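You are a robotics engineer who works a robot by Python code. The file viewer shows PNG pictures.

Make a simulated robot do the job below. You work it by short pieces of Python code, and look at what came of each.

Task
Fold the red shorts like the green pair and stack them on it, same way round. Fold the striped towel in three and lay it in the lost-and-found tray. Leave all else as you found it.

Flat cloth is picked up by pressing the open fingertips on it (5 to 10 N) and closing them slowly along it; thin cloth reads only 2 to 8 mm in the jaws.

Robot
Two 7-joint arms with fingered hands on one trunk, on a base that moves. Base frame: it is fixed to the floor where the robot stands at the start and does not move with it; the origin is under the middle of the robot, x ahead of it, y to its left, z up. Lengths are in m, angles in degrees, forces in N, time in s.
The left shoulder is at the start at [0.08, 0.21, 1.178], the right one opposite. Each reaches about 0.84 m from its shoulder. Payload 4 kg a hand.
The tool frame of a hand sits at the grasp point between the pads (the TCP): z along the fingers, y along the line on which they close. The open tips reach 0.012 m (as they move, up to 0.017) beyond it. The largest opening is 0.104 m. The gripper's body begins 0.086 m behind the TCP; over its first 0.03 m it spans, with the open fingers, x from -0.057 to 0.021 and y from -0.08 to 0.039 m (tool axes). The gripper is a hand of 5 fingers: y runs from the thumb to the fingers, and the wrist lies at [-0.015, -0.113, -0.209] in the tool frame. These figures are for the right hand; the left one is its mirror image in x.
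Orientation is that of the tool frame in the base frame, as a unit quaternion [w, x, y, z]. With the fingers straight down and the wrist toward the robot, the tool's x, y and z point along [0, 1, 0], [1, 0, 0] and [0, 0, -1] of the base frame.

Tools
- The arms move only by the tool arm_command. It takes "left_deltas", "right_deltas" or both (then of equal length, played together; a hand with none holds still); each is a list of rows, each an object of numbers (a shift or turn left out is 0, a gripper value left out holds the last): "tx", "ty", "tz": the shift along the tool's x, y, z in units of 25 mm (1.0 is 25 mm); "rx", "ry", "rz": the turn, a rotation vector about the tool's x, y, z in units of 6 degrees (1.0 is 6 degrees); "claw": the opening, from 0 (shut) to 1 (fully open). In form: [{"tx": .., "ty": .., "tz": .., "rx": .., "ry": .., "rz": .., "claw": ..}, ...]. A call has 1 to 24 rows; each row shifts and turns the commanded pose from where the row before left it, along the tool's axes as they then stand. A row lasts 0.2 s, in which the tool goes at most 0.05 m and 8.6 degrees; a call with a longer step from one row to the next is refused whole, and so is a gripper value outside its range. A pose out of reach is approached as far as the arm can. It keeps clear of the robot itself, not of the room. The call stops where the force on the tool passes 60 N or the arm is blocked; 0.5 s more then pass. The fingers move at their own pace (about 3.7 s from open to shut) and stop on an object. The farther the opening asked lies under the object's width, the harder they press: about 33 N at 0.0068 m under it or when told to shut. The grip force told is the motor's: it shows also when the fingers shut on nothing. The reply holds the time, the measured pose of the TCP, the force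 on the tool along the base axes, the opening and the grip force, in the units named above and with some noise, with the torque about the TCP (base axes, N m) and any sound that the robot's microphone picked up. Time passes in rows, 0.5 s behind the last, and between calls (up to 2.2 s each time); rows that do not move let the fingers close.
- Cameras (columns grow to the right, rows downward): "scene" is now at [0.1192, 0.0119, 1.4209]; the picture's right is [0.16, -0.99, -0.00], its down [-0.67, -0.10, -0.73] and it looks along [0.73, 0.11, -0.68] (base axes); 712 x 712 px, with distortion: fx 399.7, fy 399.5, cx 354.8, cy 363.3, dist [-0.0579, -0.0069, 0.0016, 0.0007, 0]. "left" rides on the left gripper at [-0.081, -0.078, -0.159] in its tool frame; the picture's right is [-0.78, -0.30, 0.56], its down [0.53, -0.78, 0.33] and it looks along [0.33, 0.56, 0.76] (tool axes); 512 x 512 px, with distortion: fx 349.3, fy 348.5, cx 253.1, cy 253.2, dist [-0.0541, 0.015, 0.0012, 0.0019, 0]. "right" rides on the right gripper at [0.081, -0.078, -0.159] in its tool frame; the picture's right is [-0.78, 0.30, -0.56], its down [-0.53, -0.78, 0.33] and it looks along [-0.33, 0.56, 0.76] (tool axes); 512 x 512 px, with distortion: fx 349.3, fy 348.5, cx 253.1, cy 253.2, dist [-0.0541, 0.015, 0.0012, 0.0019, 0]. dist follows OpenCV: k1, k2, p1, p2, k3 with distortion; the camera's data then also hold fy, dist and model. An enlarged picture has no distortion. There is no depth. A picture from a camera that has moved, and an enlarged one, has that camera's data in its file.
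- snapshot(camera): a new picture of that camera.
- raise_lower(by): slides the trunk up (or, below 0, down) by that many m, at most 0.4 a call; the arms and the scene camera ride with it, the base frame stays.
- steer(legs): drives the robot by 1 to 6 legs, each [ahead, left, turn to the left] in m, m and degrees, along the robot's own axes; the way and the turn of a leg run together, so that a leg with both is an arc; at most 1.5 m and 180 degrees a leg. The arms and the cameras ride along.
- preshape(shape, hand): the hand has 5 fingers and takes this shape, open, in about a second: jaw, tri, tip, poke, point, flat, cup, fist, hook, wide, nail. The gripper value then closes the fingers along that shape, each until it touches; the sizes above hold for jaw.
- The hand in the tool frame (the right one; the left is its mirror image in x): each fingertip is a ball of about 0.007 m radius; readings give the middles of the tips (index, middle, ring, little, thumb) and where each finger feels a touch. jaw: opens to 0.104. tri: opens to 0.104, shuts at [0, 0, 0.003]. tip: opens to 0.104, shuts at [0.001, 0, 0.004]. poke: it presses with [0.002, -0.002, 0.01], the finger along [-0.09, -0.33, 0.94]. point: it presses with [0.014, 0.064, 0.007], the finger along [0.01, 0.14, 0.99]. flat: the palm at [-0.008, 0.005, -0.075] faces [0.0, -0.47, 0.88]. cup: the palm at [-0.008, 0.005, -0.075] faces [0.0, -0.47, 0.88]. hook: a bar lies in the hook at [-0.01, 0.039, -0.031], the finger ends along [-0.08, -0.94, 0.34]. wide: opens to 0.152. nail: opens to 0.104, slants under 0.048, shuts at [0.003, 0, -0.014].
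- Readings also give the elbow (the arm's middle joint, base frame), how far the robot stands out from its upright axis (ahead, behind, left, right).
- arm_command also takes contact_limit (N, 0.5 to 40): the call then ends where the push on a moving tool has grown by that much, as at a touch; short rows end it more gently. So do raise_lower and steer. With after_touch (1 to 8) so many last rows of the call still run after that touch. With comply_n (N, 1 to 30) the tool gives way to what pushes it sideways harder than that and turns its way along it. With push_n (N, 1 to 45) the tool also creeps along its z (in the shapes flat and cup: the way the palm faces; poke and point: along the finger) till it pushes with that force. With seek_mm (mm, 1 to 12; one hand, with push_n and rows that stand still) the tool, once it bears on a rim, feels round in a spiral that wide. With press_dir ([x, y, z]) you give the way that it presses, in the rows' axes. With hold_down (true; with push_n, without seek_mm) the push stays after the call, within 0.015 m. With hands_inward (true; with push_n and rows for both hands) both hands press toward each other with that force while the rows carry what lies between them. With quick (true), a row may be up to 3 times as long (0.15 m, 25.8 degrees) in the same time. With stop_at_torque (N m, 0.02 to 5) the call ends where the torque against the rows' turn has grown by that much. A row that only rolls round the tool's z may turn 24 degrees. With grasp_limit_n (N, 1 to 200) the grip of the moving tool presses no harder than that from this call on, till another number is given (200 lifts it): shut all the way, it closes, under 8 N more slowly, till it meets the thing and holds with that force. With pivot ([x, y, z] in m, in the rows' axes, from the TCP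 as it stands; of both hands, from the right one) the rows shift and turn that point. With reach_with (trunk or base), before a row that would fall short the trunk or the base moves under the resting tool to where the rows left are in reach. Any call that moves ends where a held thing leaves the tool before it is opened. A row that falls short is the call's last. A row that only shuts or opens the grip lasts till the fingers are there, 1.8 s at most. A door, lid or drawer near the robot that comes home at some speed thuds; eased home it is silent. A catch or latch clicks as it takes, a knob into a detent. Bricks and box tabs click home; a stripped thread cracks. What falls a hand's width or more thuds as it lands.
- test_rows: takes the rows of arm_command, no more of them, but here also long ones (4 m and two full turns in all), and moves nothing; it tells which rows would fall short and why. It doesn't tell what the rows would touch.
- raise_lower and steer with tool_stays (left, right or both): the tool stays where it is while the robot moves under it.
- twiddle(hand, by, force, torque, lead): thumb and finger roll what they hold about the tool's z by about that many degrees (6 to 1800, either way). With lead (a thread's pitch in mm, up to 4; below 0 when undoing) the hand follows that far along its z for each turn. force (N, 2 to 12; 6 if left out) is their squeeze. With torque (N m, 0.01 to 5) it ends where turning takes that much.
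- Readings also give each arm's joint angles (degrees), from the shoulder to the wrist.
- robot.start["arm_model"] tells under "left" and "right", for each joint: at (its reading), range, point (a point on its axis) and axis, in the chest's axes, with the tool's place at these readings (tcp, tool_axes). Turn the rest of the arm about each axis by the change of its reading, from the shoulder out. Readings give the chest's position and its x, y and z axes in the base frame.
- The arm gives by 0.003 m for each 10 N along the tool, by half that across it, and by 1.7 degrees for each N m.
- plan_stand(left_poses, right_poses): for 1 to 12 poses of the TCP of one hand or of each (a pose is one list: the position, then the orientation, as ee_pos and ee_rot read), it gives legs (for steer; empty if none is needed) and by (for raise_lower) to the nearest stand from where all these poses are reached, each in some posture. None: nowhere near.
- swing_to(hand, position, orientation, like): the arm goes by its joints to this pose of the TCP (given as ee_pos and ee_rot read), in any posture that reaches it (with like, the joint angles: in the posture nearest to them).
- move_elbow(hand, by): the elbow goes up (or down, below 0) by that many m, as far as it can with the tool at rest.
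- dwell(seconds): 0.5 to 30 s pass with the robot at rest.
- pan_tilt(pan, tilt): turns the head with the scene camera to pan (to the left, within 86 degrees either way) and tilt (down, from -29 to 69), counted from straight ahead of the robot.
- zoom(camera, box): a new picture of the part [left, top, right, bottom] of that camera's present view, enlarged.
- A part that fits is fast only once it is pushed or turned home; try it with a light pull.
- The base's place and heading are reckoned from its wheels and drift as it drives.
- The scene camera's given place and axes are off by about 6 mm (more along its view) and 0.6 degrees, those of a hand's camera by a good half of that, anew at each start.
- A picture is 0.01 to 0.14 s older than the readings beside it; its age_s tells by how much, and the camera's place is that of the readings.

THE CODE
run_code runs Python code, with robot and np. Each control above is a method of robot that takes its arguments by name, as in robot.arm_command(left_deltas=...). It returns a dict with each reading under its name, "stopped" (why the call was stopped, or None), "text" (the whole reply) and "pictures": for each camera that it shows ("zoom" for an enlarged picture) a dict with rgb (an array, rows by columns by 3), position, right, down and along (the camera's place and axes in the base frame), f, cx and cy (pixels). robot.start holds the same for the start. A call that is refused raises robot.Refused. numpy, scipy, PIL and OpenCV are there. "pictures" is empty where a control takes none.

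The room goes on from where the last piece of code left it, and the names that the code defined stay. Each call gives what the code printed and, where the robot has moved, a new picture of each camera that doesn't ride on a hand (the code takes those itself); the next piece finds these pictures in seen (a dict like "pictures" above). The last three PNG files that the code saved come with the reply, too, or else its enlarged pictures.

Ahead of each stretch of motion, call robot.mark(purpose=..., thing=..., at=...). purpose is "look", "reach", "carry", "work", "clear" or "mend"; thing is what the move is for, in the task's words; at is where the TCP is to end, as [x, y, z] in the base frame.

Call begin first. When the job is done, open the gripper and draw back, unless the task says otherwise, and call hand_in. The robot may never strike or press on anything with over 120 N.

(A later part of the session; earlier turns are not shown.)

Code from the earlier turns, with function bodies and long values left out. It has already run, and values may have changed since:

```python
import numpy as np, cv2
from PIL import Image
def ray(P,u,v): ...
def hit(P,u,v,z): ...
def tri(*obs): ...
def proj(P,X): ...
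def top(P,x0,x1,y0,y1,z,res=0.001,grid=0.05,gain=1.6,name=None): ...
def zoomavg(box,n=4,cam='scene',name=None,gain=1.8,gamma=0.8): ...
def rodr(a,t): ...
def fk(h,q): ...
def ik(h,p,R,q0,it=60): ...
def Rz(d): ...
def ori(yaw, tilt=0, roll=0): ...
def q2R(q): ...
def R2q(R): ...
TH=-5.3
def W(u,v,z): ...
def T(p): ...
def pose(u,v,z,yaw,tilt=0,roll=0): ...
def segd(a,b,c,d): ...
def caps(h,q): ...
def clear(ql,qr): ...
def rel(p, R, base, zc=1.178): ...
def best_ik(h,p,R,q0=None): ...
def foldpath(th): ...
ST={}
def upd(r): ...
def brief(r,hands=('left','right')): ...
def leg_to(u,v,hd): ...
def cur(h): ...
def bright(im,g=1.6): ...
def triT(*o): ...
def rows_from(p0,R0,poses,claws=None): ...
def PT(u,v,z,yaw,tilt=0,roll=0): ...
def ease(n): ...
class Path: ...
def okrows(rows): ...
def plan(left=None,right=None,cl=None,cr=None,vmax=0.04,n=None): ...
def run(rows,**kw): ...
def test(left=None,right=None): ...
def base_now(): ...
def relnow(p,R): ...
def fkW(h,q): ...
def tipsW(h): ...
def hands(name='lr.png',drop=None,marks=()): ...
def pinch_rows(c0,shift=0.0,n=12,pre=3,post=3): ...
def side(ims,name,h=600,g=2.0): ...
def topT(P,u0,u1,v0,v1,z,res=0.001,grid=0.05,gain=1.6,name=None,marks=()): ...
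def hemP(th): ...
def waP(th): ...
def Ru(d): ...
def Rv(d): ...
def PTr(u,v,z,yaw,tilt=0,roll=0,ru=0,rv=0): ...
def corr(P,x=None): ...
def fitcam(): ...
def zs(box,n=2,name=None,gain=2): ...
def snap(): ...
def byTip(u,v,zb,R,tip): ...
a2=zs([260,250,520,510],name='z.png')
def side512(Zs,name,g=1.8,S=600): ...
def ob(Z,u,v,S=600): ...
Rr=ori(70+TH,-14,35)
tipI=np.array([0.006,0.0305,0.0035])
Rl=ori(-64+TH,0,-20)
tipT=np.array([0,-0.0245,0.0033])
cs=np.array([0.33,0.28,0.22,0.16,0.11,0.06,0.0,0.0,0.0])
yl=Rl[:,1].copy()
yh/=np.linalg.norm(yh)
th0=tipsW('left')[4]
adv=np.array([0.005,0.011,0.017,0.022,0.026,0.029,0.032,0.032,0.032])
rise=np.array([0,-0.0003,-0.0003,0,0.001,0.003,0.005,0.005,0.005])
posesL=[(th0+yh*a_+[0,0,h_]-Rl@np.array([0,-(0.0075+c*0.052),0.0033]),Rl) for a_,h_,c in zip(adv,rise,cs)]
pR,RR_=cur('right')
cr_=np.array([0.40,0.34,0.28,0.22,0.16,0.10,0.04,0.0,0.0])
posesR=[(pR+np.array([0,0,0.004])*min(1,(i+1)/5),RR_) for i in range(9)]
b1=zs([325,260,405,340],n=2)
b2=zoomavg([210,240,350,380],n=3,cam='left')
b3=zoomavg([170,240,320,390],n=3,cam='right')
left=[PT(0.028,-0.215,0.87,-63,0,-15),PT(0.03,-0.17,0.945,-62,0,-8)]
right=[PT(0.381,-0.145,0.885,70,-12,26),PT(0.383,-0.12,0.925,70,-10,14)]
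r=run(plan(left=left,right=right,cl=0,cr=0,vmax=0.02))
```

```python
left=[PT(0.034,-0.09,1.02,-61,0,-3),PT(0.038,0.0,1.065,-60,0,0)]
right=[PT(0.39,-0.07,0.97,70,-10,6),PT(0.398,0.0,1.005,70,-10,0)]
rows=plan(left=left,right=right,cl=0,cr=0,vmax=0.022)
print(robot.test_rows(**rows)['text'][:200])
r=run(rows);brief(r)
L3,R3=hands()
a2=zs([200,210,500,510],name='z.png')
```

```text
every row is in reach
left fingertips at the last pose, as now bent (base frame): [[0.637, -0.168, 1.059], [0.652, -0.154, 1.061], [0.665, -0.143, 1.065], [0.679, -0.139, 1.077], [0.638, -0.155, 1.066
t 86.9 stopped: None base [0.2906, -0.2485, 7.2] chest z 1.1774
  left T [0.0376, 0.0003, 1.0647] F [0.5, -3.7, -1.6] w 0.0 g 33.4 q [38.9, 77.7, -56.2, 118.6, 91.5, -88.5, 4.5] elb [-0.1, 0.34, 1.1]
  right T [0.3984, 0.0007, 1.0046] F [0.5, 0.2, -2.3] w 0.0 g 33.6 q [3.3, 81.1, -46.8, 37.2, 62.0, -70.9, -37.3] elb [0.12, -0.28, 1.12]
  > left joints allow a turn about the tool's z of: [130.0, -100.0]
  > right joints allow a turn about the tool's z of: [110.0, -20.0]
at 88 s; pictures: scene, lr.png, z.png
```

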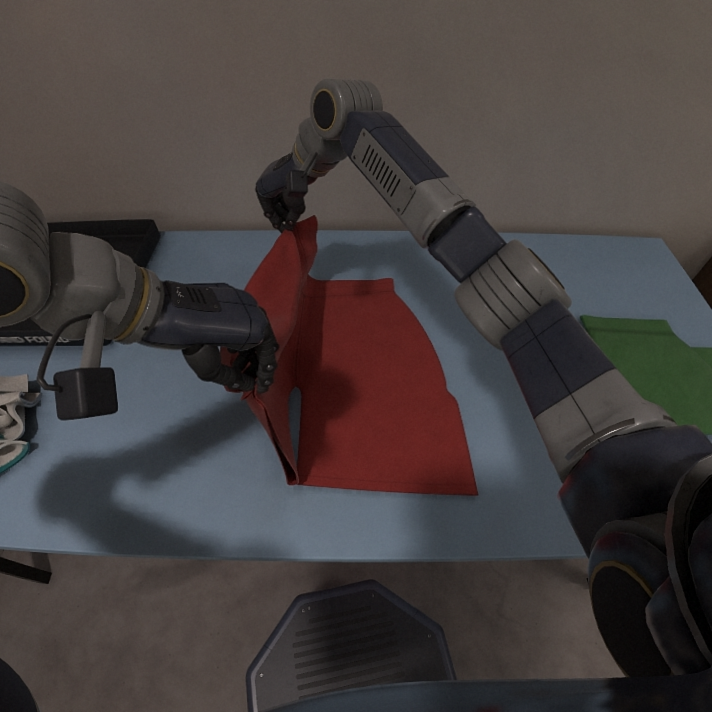

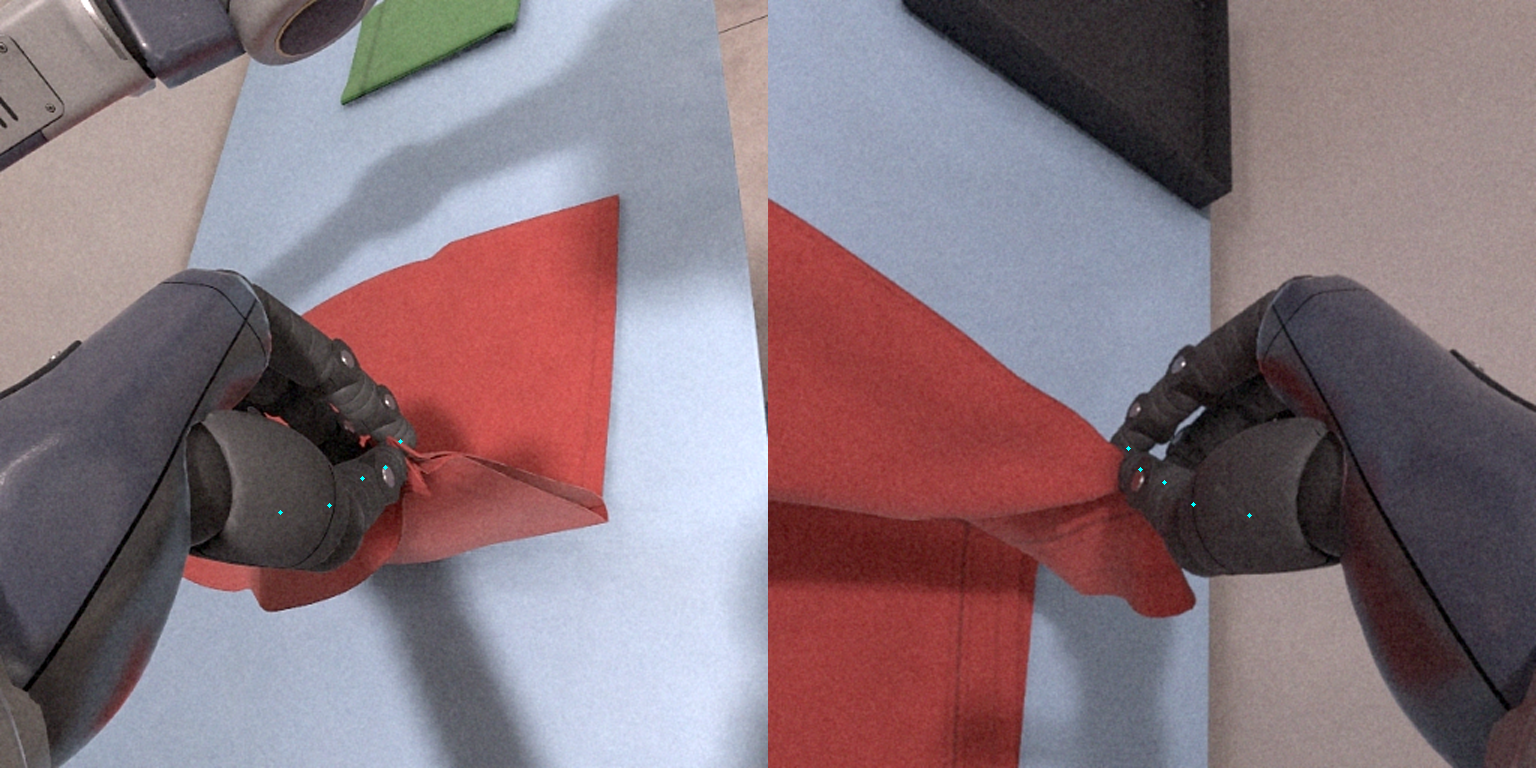

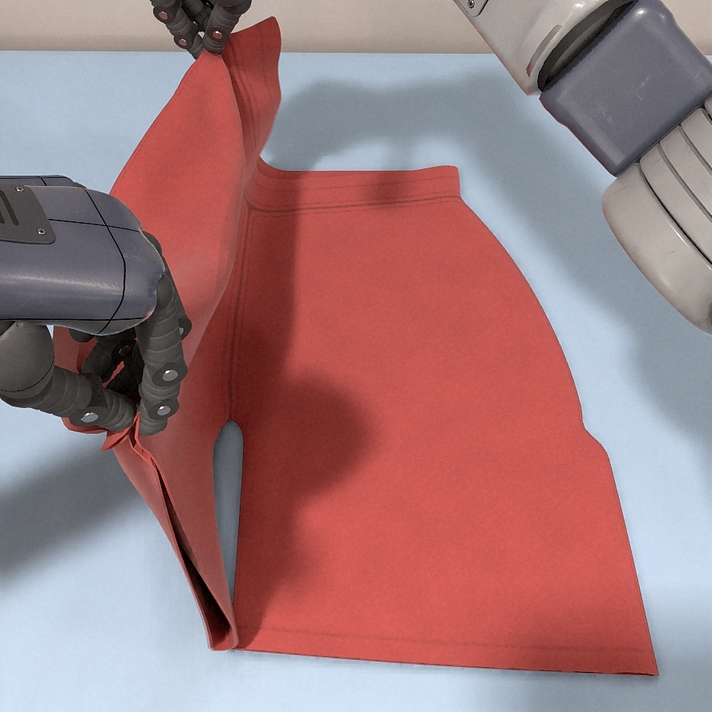

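```python
left=[PTr(0.037,-0.065,1.04,-60,ru=3),PTr(0.036,-0.14,0.975,-63,ru=8),PTr(0.035,-0.20,0.905,-67,ru=14),PTr(0.034,-0.236,0.85,-70,ru=20)]
right=[PTr(0.398,-0.06,0.99,70,-8,ru=12),PTr(0.398,-0.13,0.945,70,-6,ru=26),PTr(0.397,-0.185,0.888,70,-4,ru=38),PTr(0.396,-0.21,0.846,70,-4,ru=44)]
rows=plan(left=left,right=right,cl=0,cr=0,vmax=0.026)
print(robot.test_rows(**rows)['text'][:200])
ql=np.array(ST['left_joint angles']);qr=np.array(ST['right_joint angles'])
pl=Path([cur('left')]+left);pr=Path([cur('right')]+right);cls=[]
for s in (0.2,0.4,0.6,0.8,1):
    ql,e1=ik('left',*relnow(*pl(s)),ql);qr,e2=ik('right',*relnow(*pr(s)),qr);cls.append(clear(ql,qr)[0])
    print(s,round(e1,3),round(e2,3),np.round(clear(ql,qr),3),T(fkW('right',qr)[2][5]).round(3),T(fkW('right',qr)[2][3]).round(3))
if min(cls)>0.02:
    r=run(rows);brief(r)
    L3,R3=hands()
    a2=zs([260,250,520,510],name='z.png')
```

```text
every row is in reach
left fingertips at the last pose, as now bent (base frame): [[0.609, -0.399, 0.839], [0.625, -0.39, 0.846], [0.639, -0.383, 0.852], [0.654, -0.386, 0.865], [0.612, -0.391, 0.85]]
0.2 0.0 0.0 [0.17  0.086] [ 0.345 -0.184  1.183] [ 0.107 -0.332  1.074]
0.4 0.0 0.0 [0.142 0.073] [ 0.35  -0.264  1.133] [ 0.084 -0.365  1.035]
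0.6 0.0 0.0 [0.097 0.068] [ 0.354 -0.334  1.069] [ 0.063 -0.381  1.008]
0.8 0.0 0.0 [0.06  0.074] [ 0.358 -0.392  0.997] [ 0.058 -0.383  1.002]
1 0.0 0.006 [0.032 0.091] [ 0.355 -0.431  0.928] [ 0.075 -0.373  1.023]
t 94.8 stopped: None base [0.2906, -0.2485, 7.2] chest z 1.1783
  left T [0.0331, -0.2366, 0.8501] F [-0.1, -1.4, -1.3] w 0.0 g 32.8 q [-16.4, 72.1, -89.6, 85.0, 60.0, -73.5, 18.8] elb [0.02, 0.1, 1.09]
  right T [0.3961, -0.2107, 0.8454] F [0.3, 1.9, 1.3] w 0.0 g 32.9 q [25.5, 64.0, -18.1, 2.0, 98.6, -82.7, -102.5] elb [0.08, -0.38, 1.03]
  > left joints allow a turn about the tool's z of: [90.0, -60.0]
  > right joints allow a turn about the tool's z of: [180.0, 0.0]
at 96 s; pictures: scene, lr.png, z.png
```

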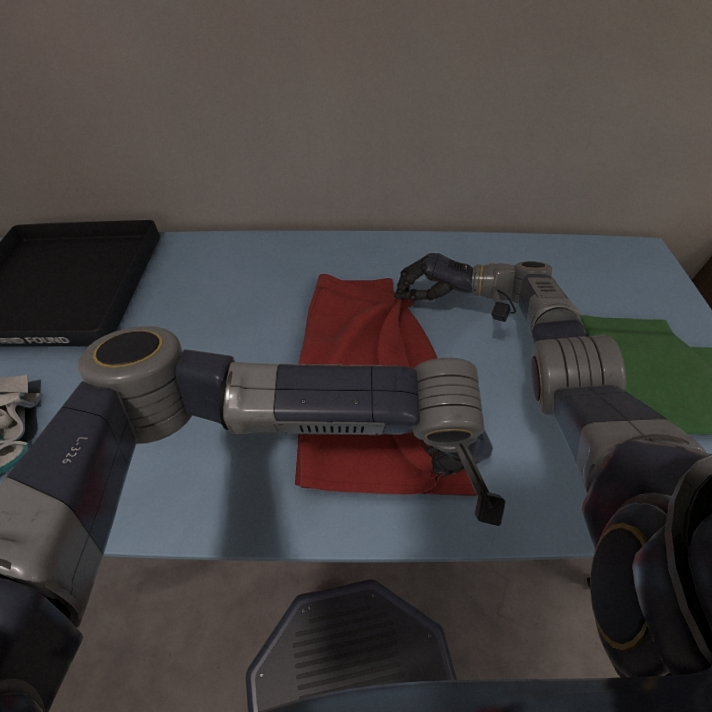

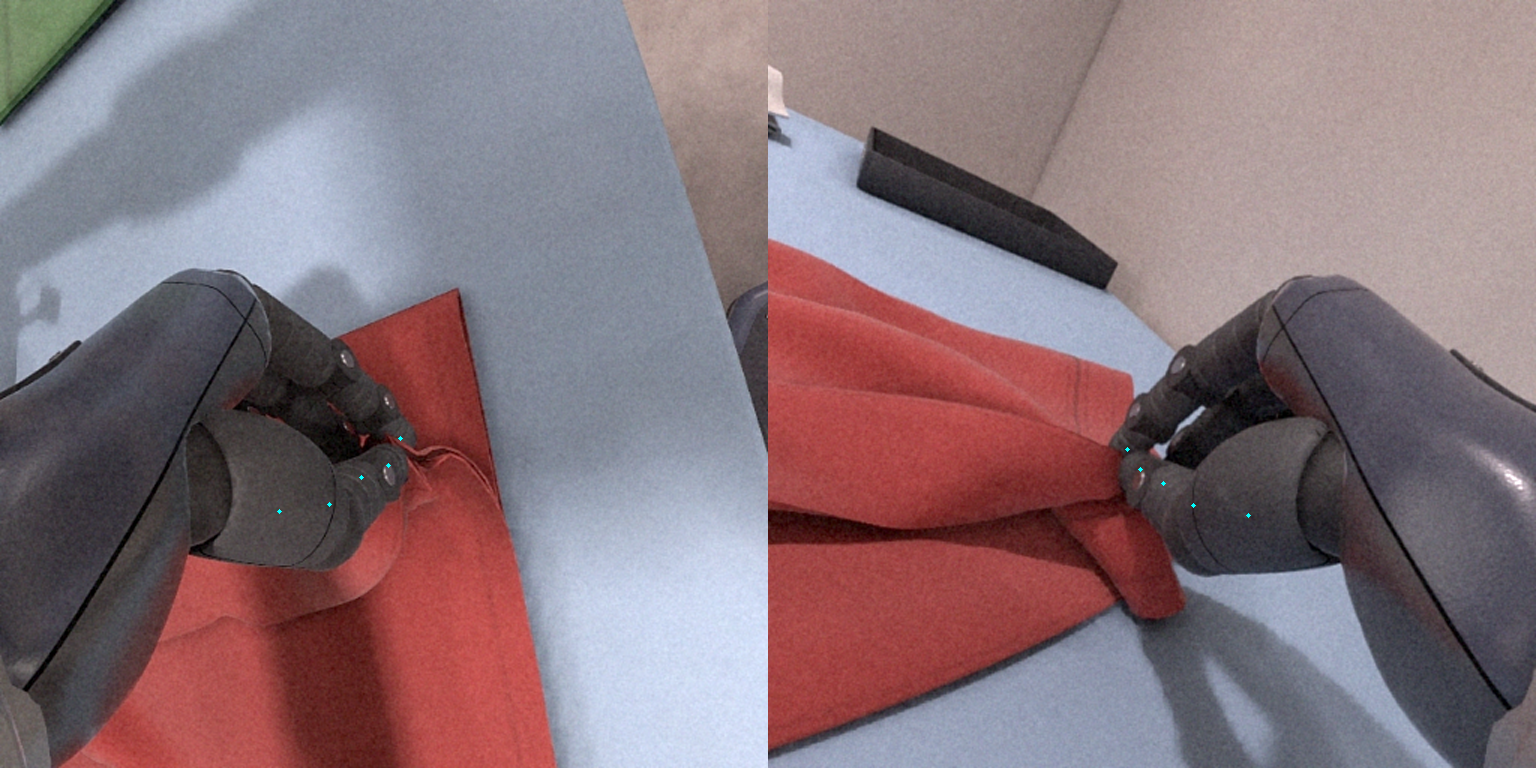

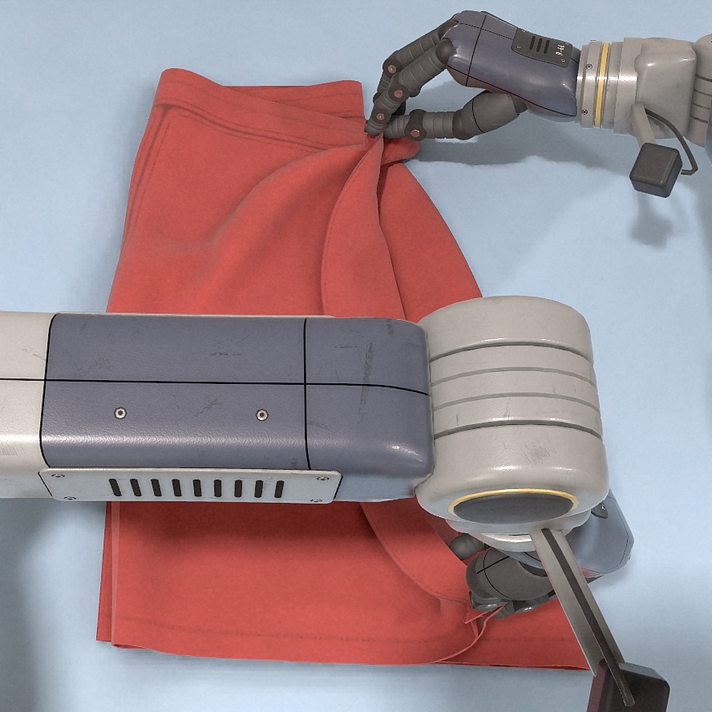

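```python
b1=zs([350,255,440,345],n=3)
b3=zoomavg([120,220,340,440],n=4,cam='right')
side512([b1,b3],'z.png',g=2.0,S=750)
topT(a2,-0.06,0.54,-0.36,0.08,0.812,res=0.0008,gain=2,name='t.png');
```

```text
at 100 s; pictures: z.png, t.png
```

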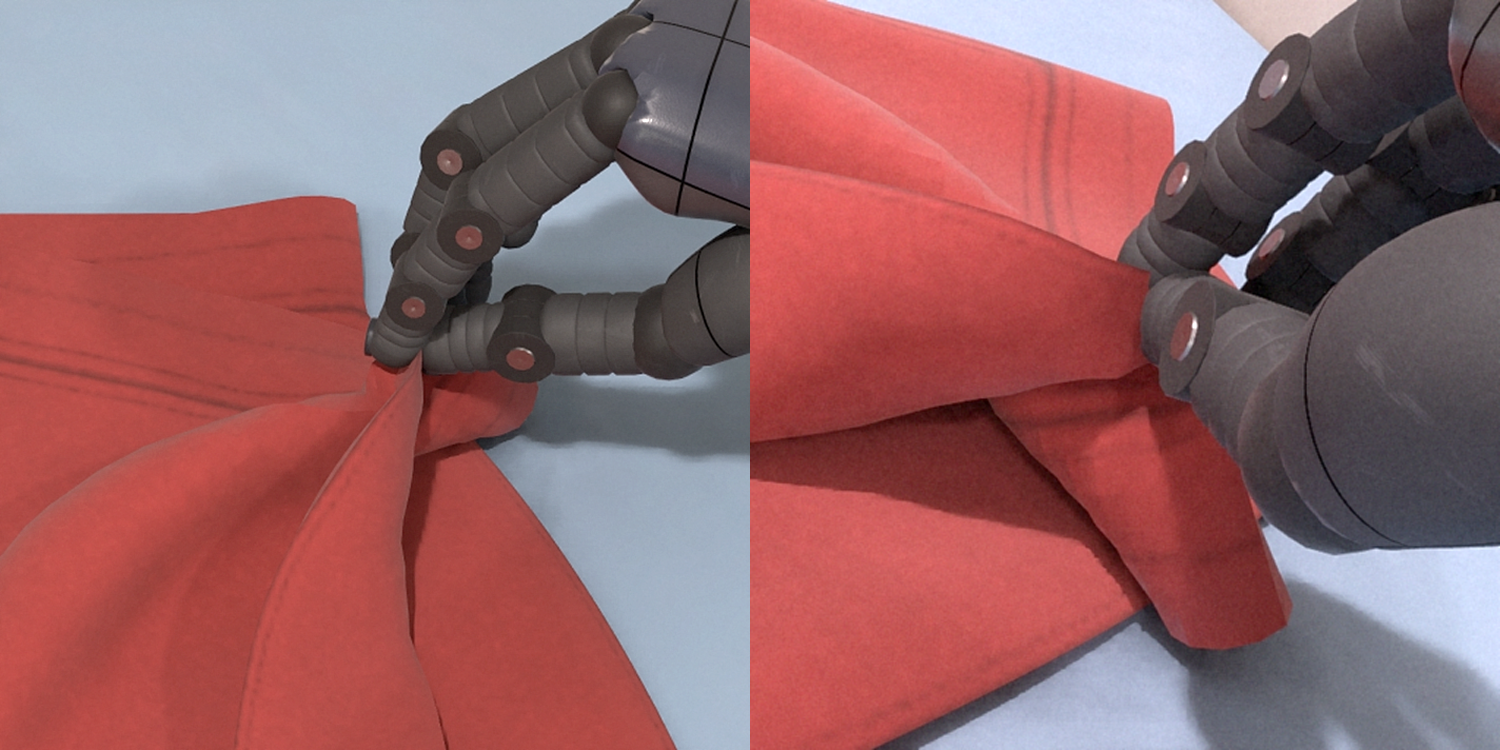

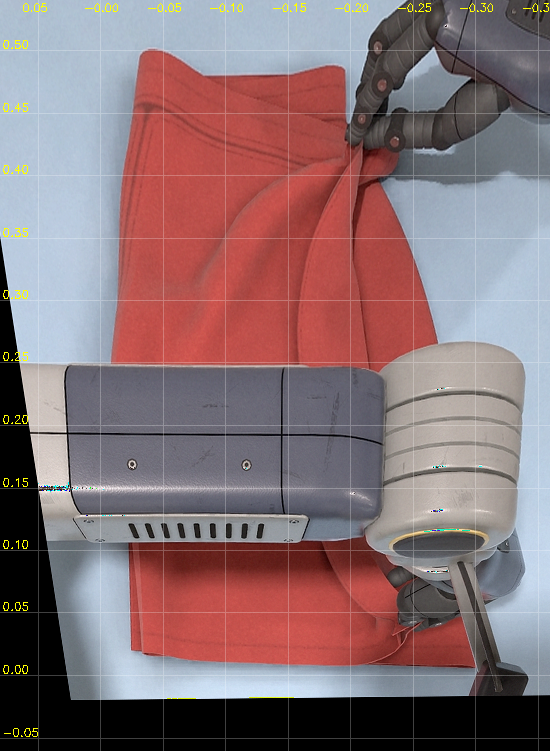

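```python
robot.mark(purpose='work',thing='red shorts: turn the curled hip edge outward',at=W(0.25,-0.16,0.88).tolist())
r=upd(robot.arm_command(right_deltas=[dict(claw=0.22)]))
right=[PTr(0.385,-0.225,0.885,70,-4,ru=36),PT(0.33,-0.21,0.925,70,-4,-5),PT(0.26,-0.17,0.91,72,-4,20)]
rows=plan(right=right,cr=0.6,vmax=0.035)
qr=np.array(ST['right_joint angles']);pr=Path([cur('right')]+right)
for s in (0.2,0.4,0.6,0.8,1):
    qr,e2=ik('right',*relnow(*pr(s)),qr);print(s,round(e2,3),np.round(clear(ST['left_joint angles'],qr),3))
print(robot.test_rows(**rows)['text'][:200])
r=run(rows);brief(r)
print(np.round(clear(r['left_joint angles'],r['right_joint angles']),3))
L3,R3=hands()
```

```text
0.2 0.0 [0.047 0.087]
0.4 0.0 [0.052 0.087]
0.6 0.0 [0.058 0.087]
0.8 0.0 [0.063 0.087]
1 0.0 [0.064 0.087]
every row is in reach
right fingertips at the last pose, as now bent (base frame): [[0.845, -0.326, 0.9], [0.861, -0.332, 0.901], [0.876, -0.336, 0.906], [0.891, -0.336, 0.918], [0.836, -0.361, 0.914]
t 103.6 stopped: None base [0.2906, -0.2485, 7.2] chest z 1.1775
  left T [0.033, -0.2367, 0.8502] F [0.9, -1.4, -0.9] w 0.0 g 33.1 q [-16.5, 72.2, -89.5, 84.9, 60.2, -73.6, 18.7] elb [0.02, 0.1, 1.09]
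  right T [0.2594, -0.1701, 0.9108] F [-0.4, -0.3, -0.9] w 0.0613 g 0.1 q [30.1, 60.3, -55.8, 79.7, 56.2, -95.9, -28.3] elb [0.06, -0.4, 1.02]
  > right joints allow a turn about the tool's z of: [80.0, -80.0]
[0.054 0.087]
at 104 s; pictures: scene, lr.png
```

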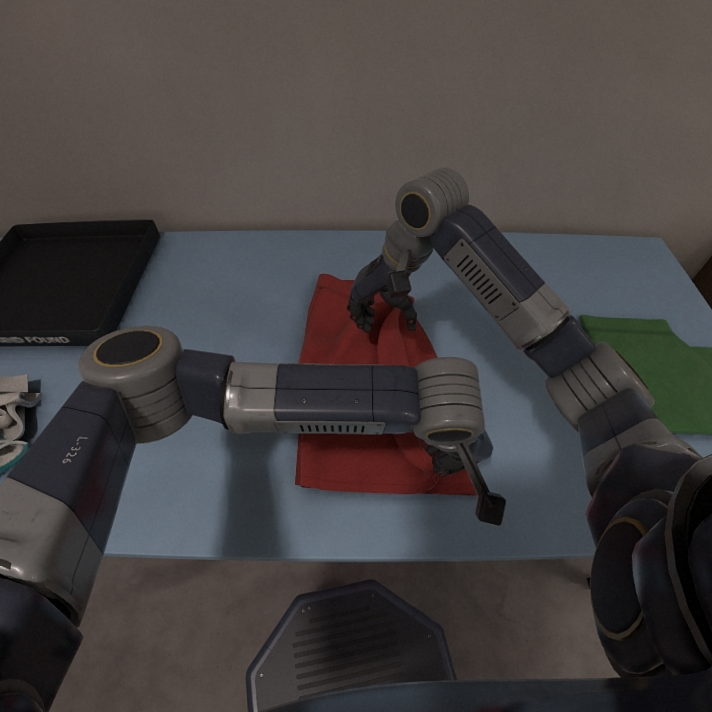

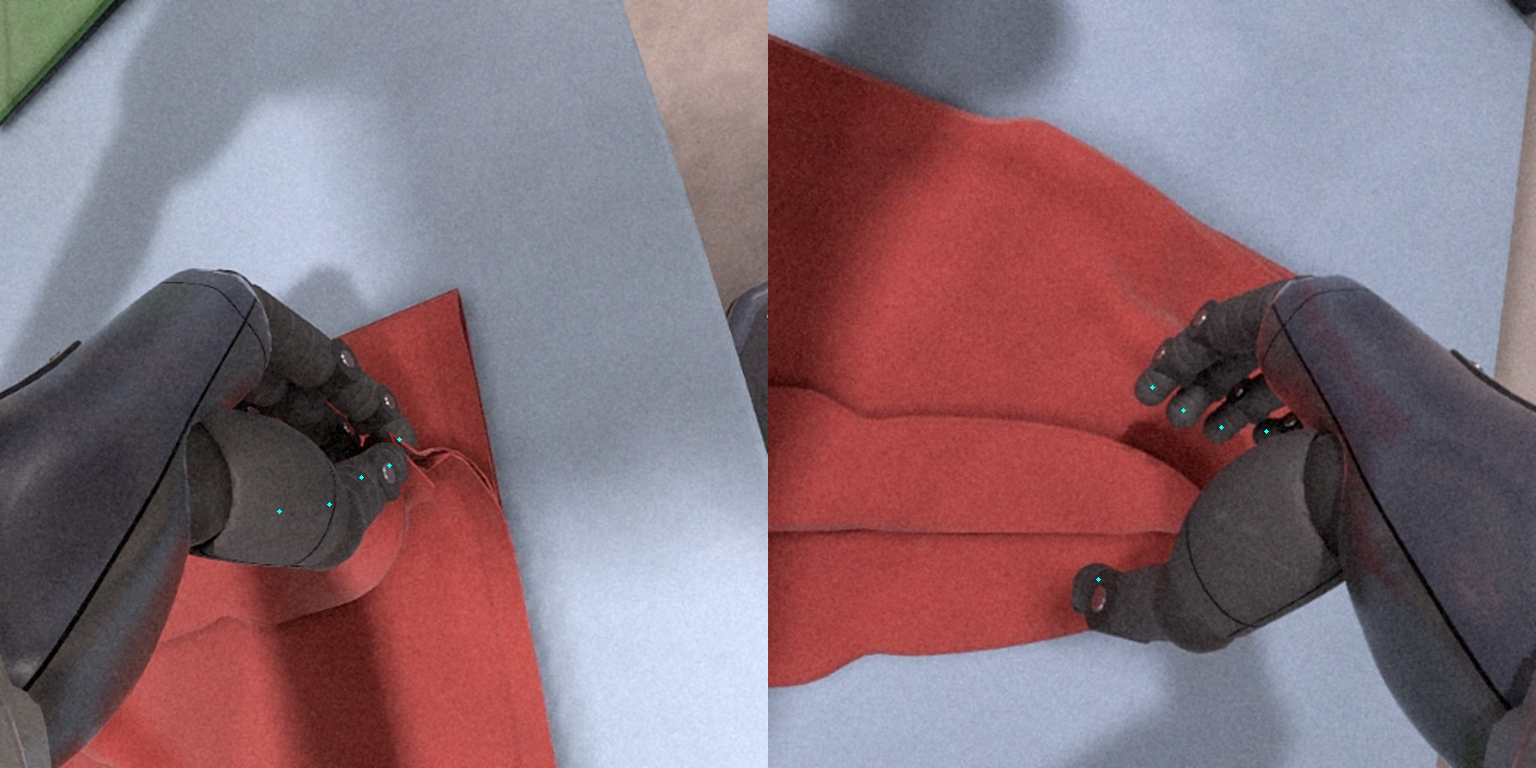

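```python
b1=zs([345,285,445,385],n=3)
b3=zoomavg([0,180,330,510],n=4,cam='right')
b2=zoomavg([0,300,212,512],n=4,cam='left')
Image.fromarray(np.hstack([topT(Z,0.05,0.42,-0.30,-0.06,0.82,res=0.0005,gain=g,grid=0.02) for Z,g in((b1,2.3),(b3,1.5),(b2,1.5))])).save('t.png')
print([T(Z['position']).round(3) for Z in (b1,b3,b2)])
```

```text
[array([-0.19 , -0.117,  1.41 ]), array([ 0.166, -0.164,  1.081]), array([-0.07 , -0.247,  1.016])]
at 104 s; pictures: t.png
```

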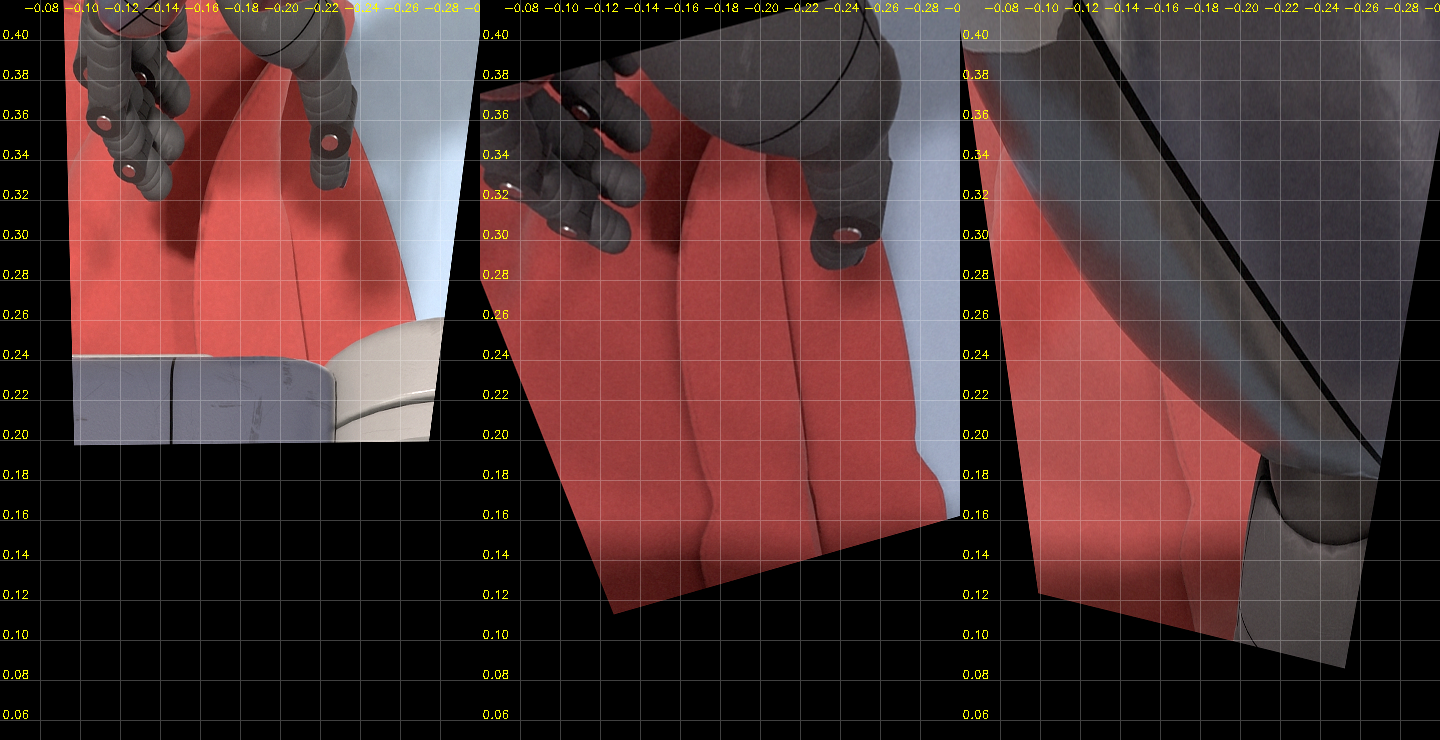

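```python
Rs=ori(72+TH,4,22);tipM=[-0.011,0.0385,0.004]
right=[byTip(0.243,-0.135,0.85,Rs,tipM),byTip(0.243,-0.14,0.8155,Rs,tipM),byTip(0.25,-0.20,0.816,Rs,tipM),byTip(0.258,-0.25,0.816,Rs,tipM),byTip(0.262,-0.30,0.814,Rs,tipM)]
qr=np.array(ST['right_joint angles'])
for p_ in right:
    qr,e2=ik('right',*relnow(*p_),qr);print(round(e2,3),np.round(clear(ST['left_joint angles'],qr),3),qr.round())
test(right=right)
```

```text
0.0 [0.051 0.087] [ 32.  58. -62.  79.  61. -95. -23.]
0.0 [0.047 0.087] [ 34.  56. -67.  78.  61. -90. -25.]
0.0 [0.061 0.087] [ 44.  57. -70.  79.  65. -90. -31.]
0.0 [0.073 0.087] [ 50.  60. -72.  77.  68. -89. -37.]
0.0 [0.092 0.087] [ 56.  62. -74.  75.  71. -89. -44.]
every row is in reach
right fingertips at the last pose, as now bent (base frame): [[0.819, -0.466, 0.822], [0.835, -0.473, 0.821], [0.851, -0.478, 0.823], [0.868, -0.479, 0.833], [0.797, -0.534, 0.852]]
at 104 s; pictures: scene
```

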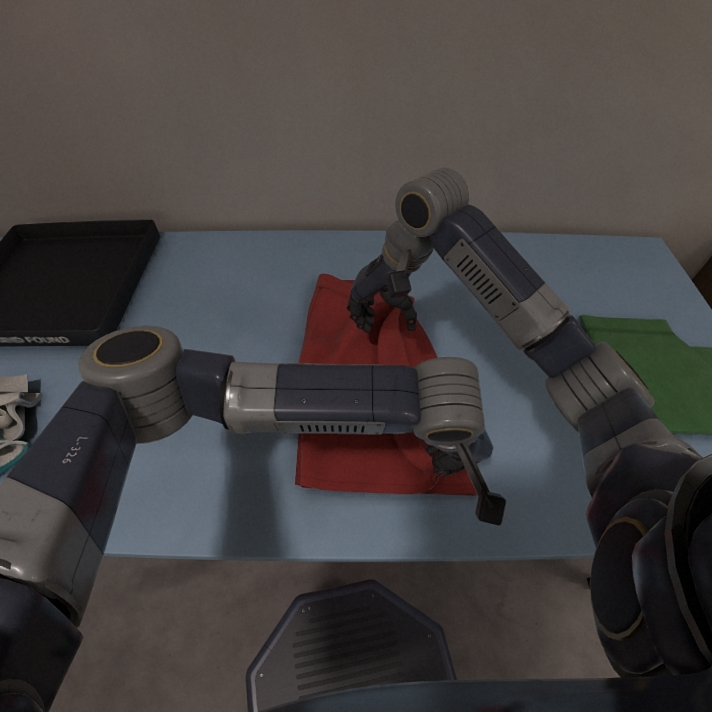

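```python
robot.mark(purpose='work',thing='red shorts: turn the curled hip edge outward',at=right[-1][0].tolist())
r=run(plan(right=right[:3],cr=0.6,vmax=0.018));brief(r,['right'])
b3=zoomavg([0,150,362,512],n=2,cam='right')
b1=zs([335,275,455,395],n=2)
side512([b1,b3],'z.png',g=1.9,S=750)
```

```text
t 106.0 stopped: None base [0.2906, -0.2485, 7.2] chest z 1.1778
  right T [0.2298, -0.2295, 0.8418] F [-0.3, 1.7, -0.5] w 0.0613 g 0.2 q [39.8, 51.1, -58.8, 79.2, 55.6, -96.2, -34.9] elb [0.02, -0.43, 0.98]
  > right joints allow a turn about the tool's z of: [70.0, -80.0]
at 106 s; pictures: scene, z.png
```

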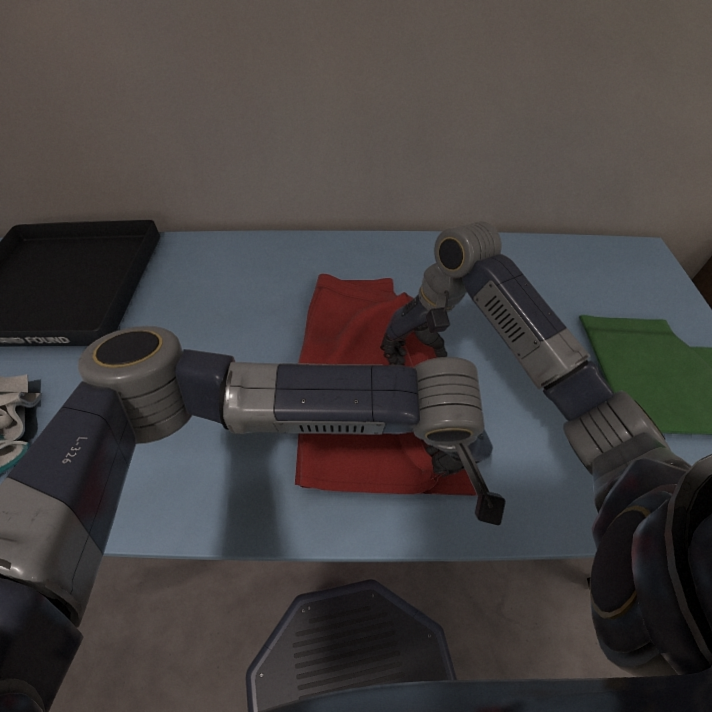

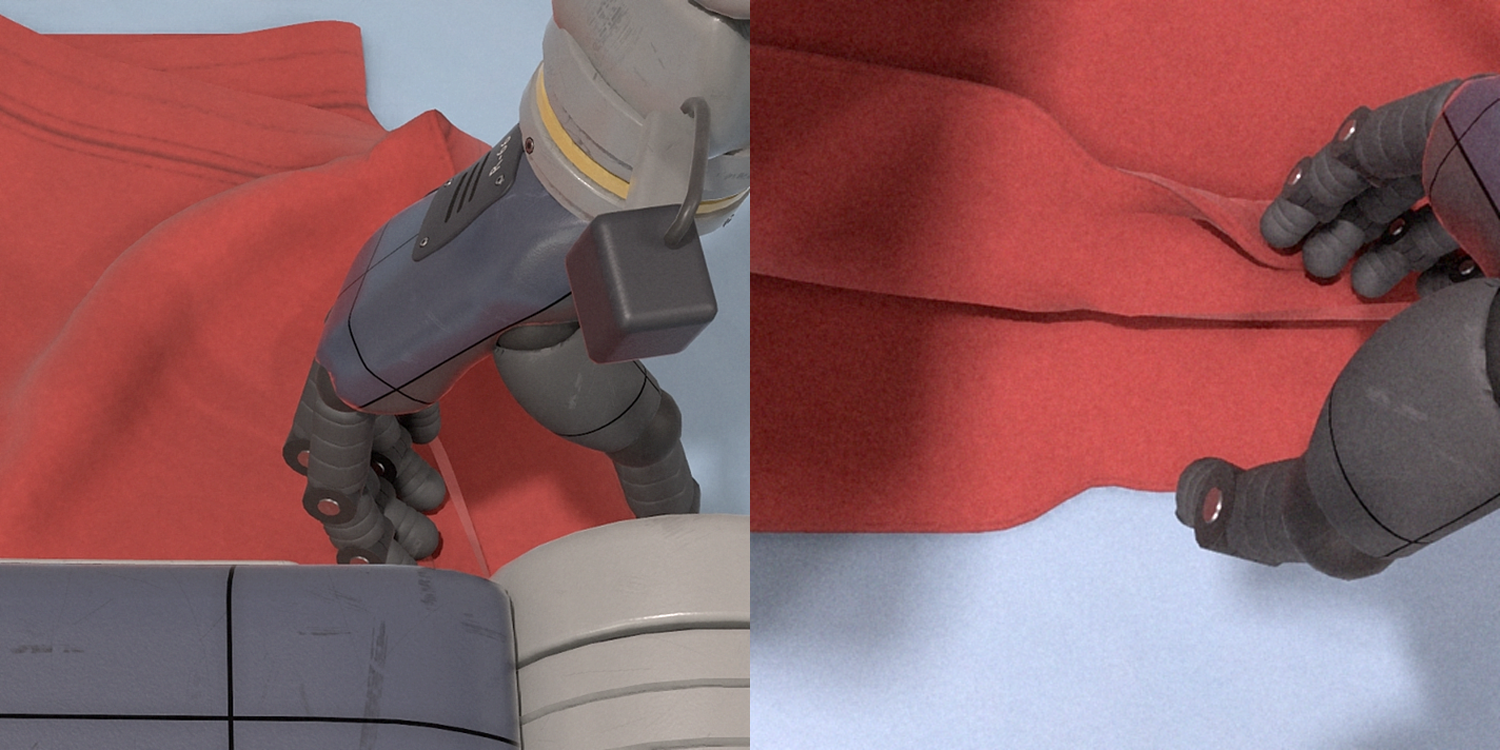

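```python
right=[byTip(0.254,-0.225,0.8145,Rs,tipM),byTip(0.258,-0.255,0.813,Rs,tipM),byTip(0.262,-0.295,0.811,Rs,tipM)]
r=run(plan(right=right,cr=0.6,vmax=0.018));brief(r,['right'])
b3=zoomavg([0,100,412,512],n=2,cam='right')
b1=zs([335,265,495,425],n=2)
side512([b1,b3],'z.png',g=1.9,S=750)
L3,R3=hands()
```

```text
t 107.8 stopped: None base [0.2906, -0.2485, 7.2] chest z 1.1779
  right T [0.2408, -0.324, 0.8365] F [-1.7, 1.2, 2.2] w 0.0613 g 0.1 q [50.9, 51.8, -58.1, 75.8, 57.5, -97.5, -47.4] elb [-0.01, -0.47, 0.98]
  > right joints allow a turn about the tool's z of: [110.0, -80.0]
at 109 s; pictures: scene, z.png, lr.png
```

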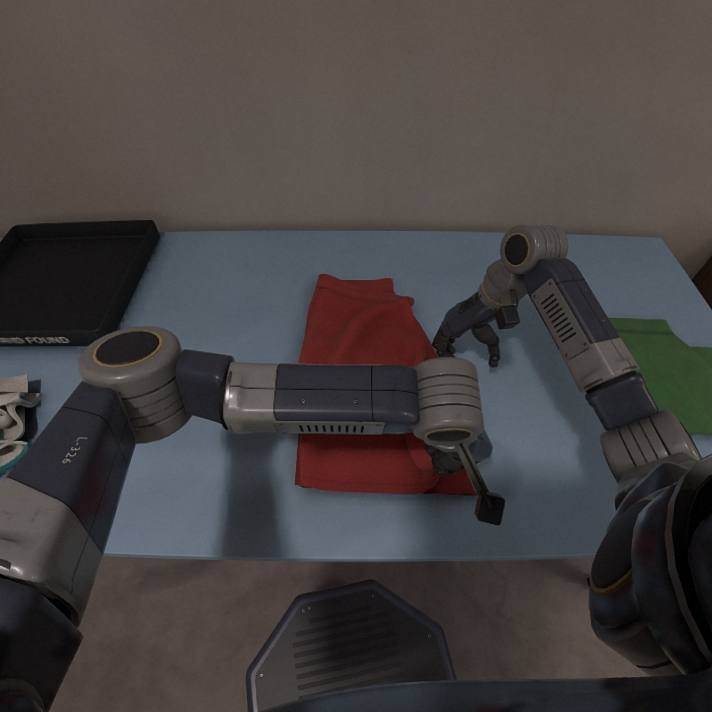

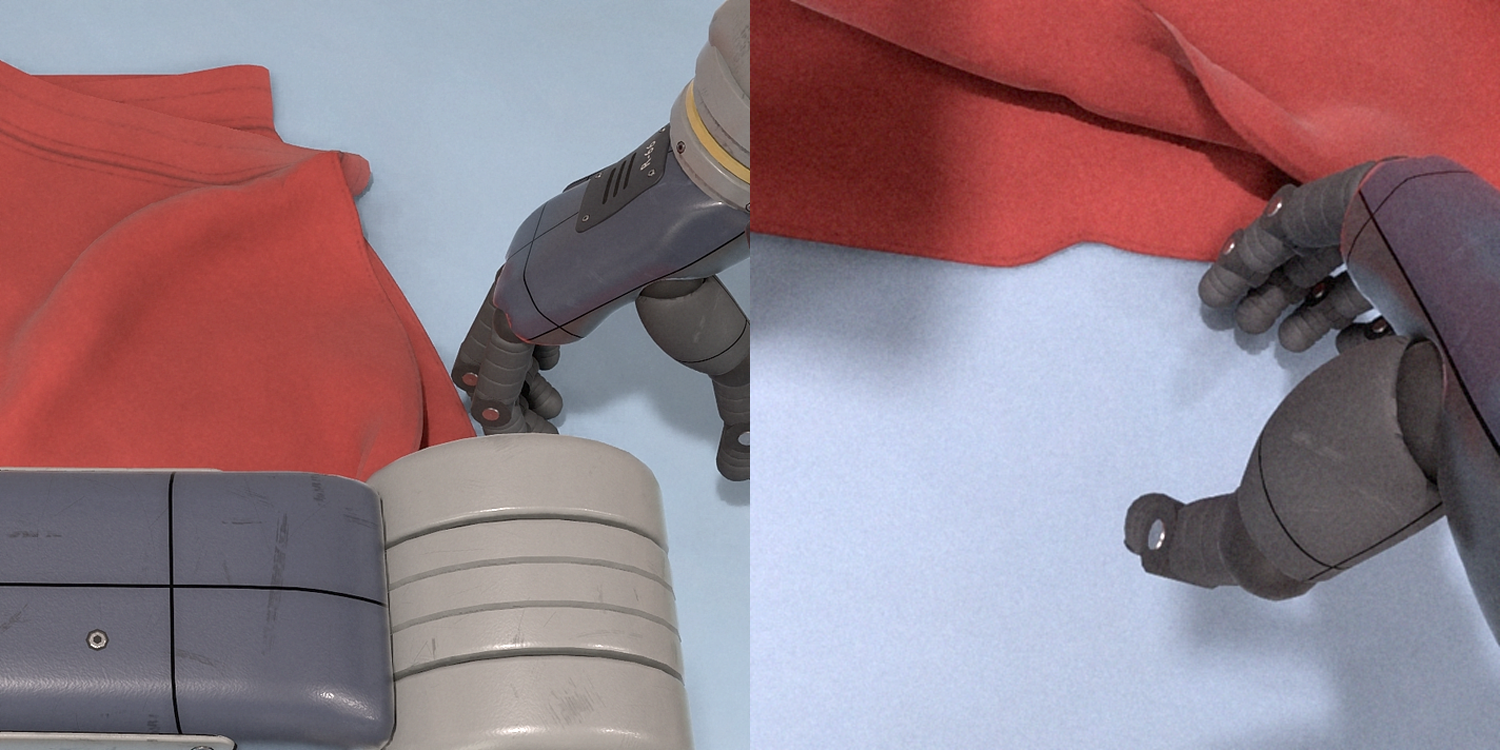

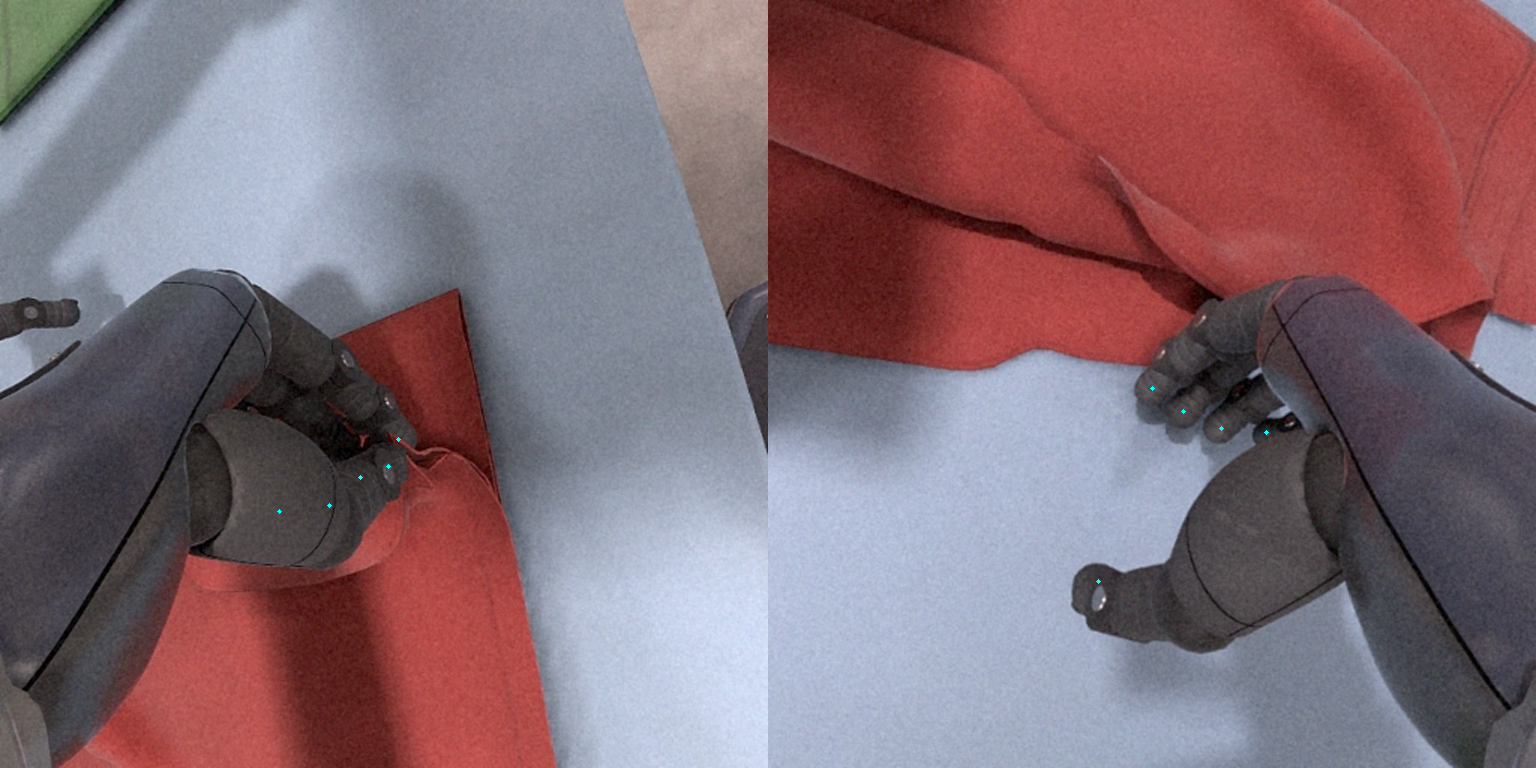

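```python
robot.mark(purpose='clear',thing='red shorts: hem corner',at=W(0.04,-0.17,0.9).tolist())
r=run(plan(left=[PTr(0.033,-0.25,0.836,-70,ru=16)],cl=0,vmax=0.02))
r=upd(robot.arm_command(left_deltas=[dict(claw=0.3)]))
r=run(plan(left=[PTr(0.033,-0.255,0.875,-70,ru=10),PT(0.03,-0.19,0.915,-66,0,-8),PT(0.04,-0.10,0.90,-62,0,-15)],right=[PT(0.235,-0.32,0.90,72,2,18)],cl=0.5,vmax=0.035));brief(r)
L3,R3=hands()
a2=zs([260,250,520,510],name='z.png')
```

```text
t 113.2 stopped: None base [0.2906, -0.2485, 7.2] chest z 1.1779
  left T [0.0393, -0.0988, 0.9004] F [-0.4, -2.1, -2.1] w 0.0502 g 0.0 q [44.3, 60.9, -101.8, 120.6, 54.4, -43.5, 5.4] elb [-0.14, 0.33, 1.04]
  right T [0.235, -0.3199, 0.9005] F [-1.9, -0.5, -0.3] w 0.0613 g 0.0 q [52.2, 55.2, -53.3, 83.2, 62.4, -103.3, -44.5] elb [-0.0, -0.48, 1.0]
  > left joints allow a turn about the tool's z of: [200.0, -90.0]
  > right joints allow a turn about the tool's z of: [100.0, -130.0]
at 113 s; pictures: scene, lr.png, z.png
```

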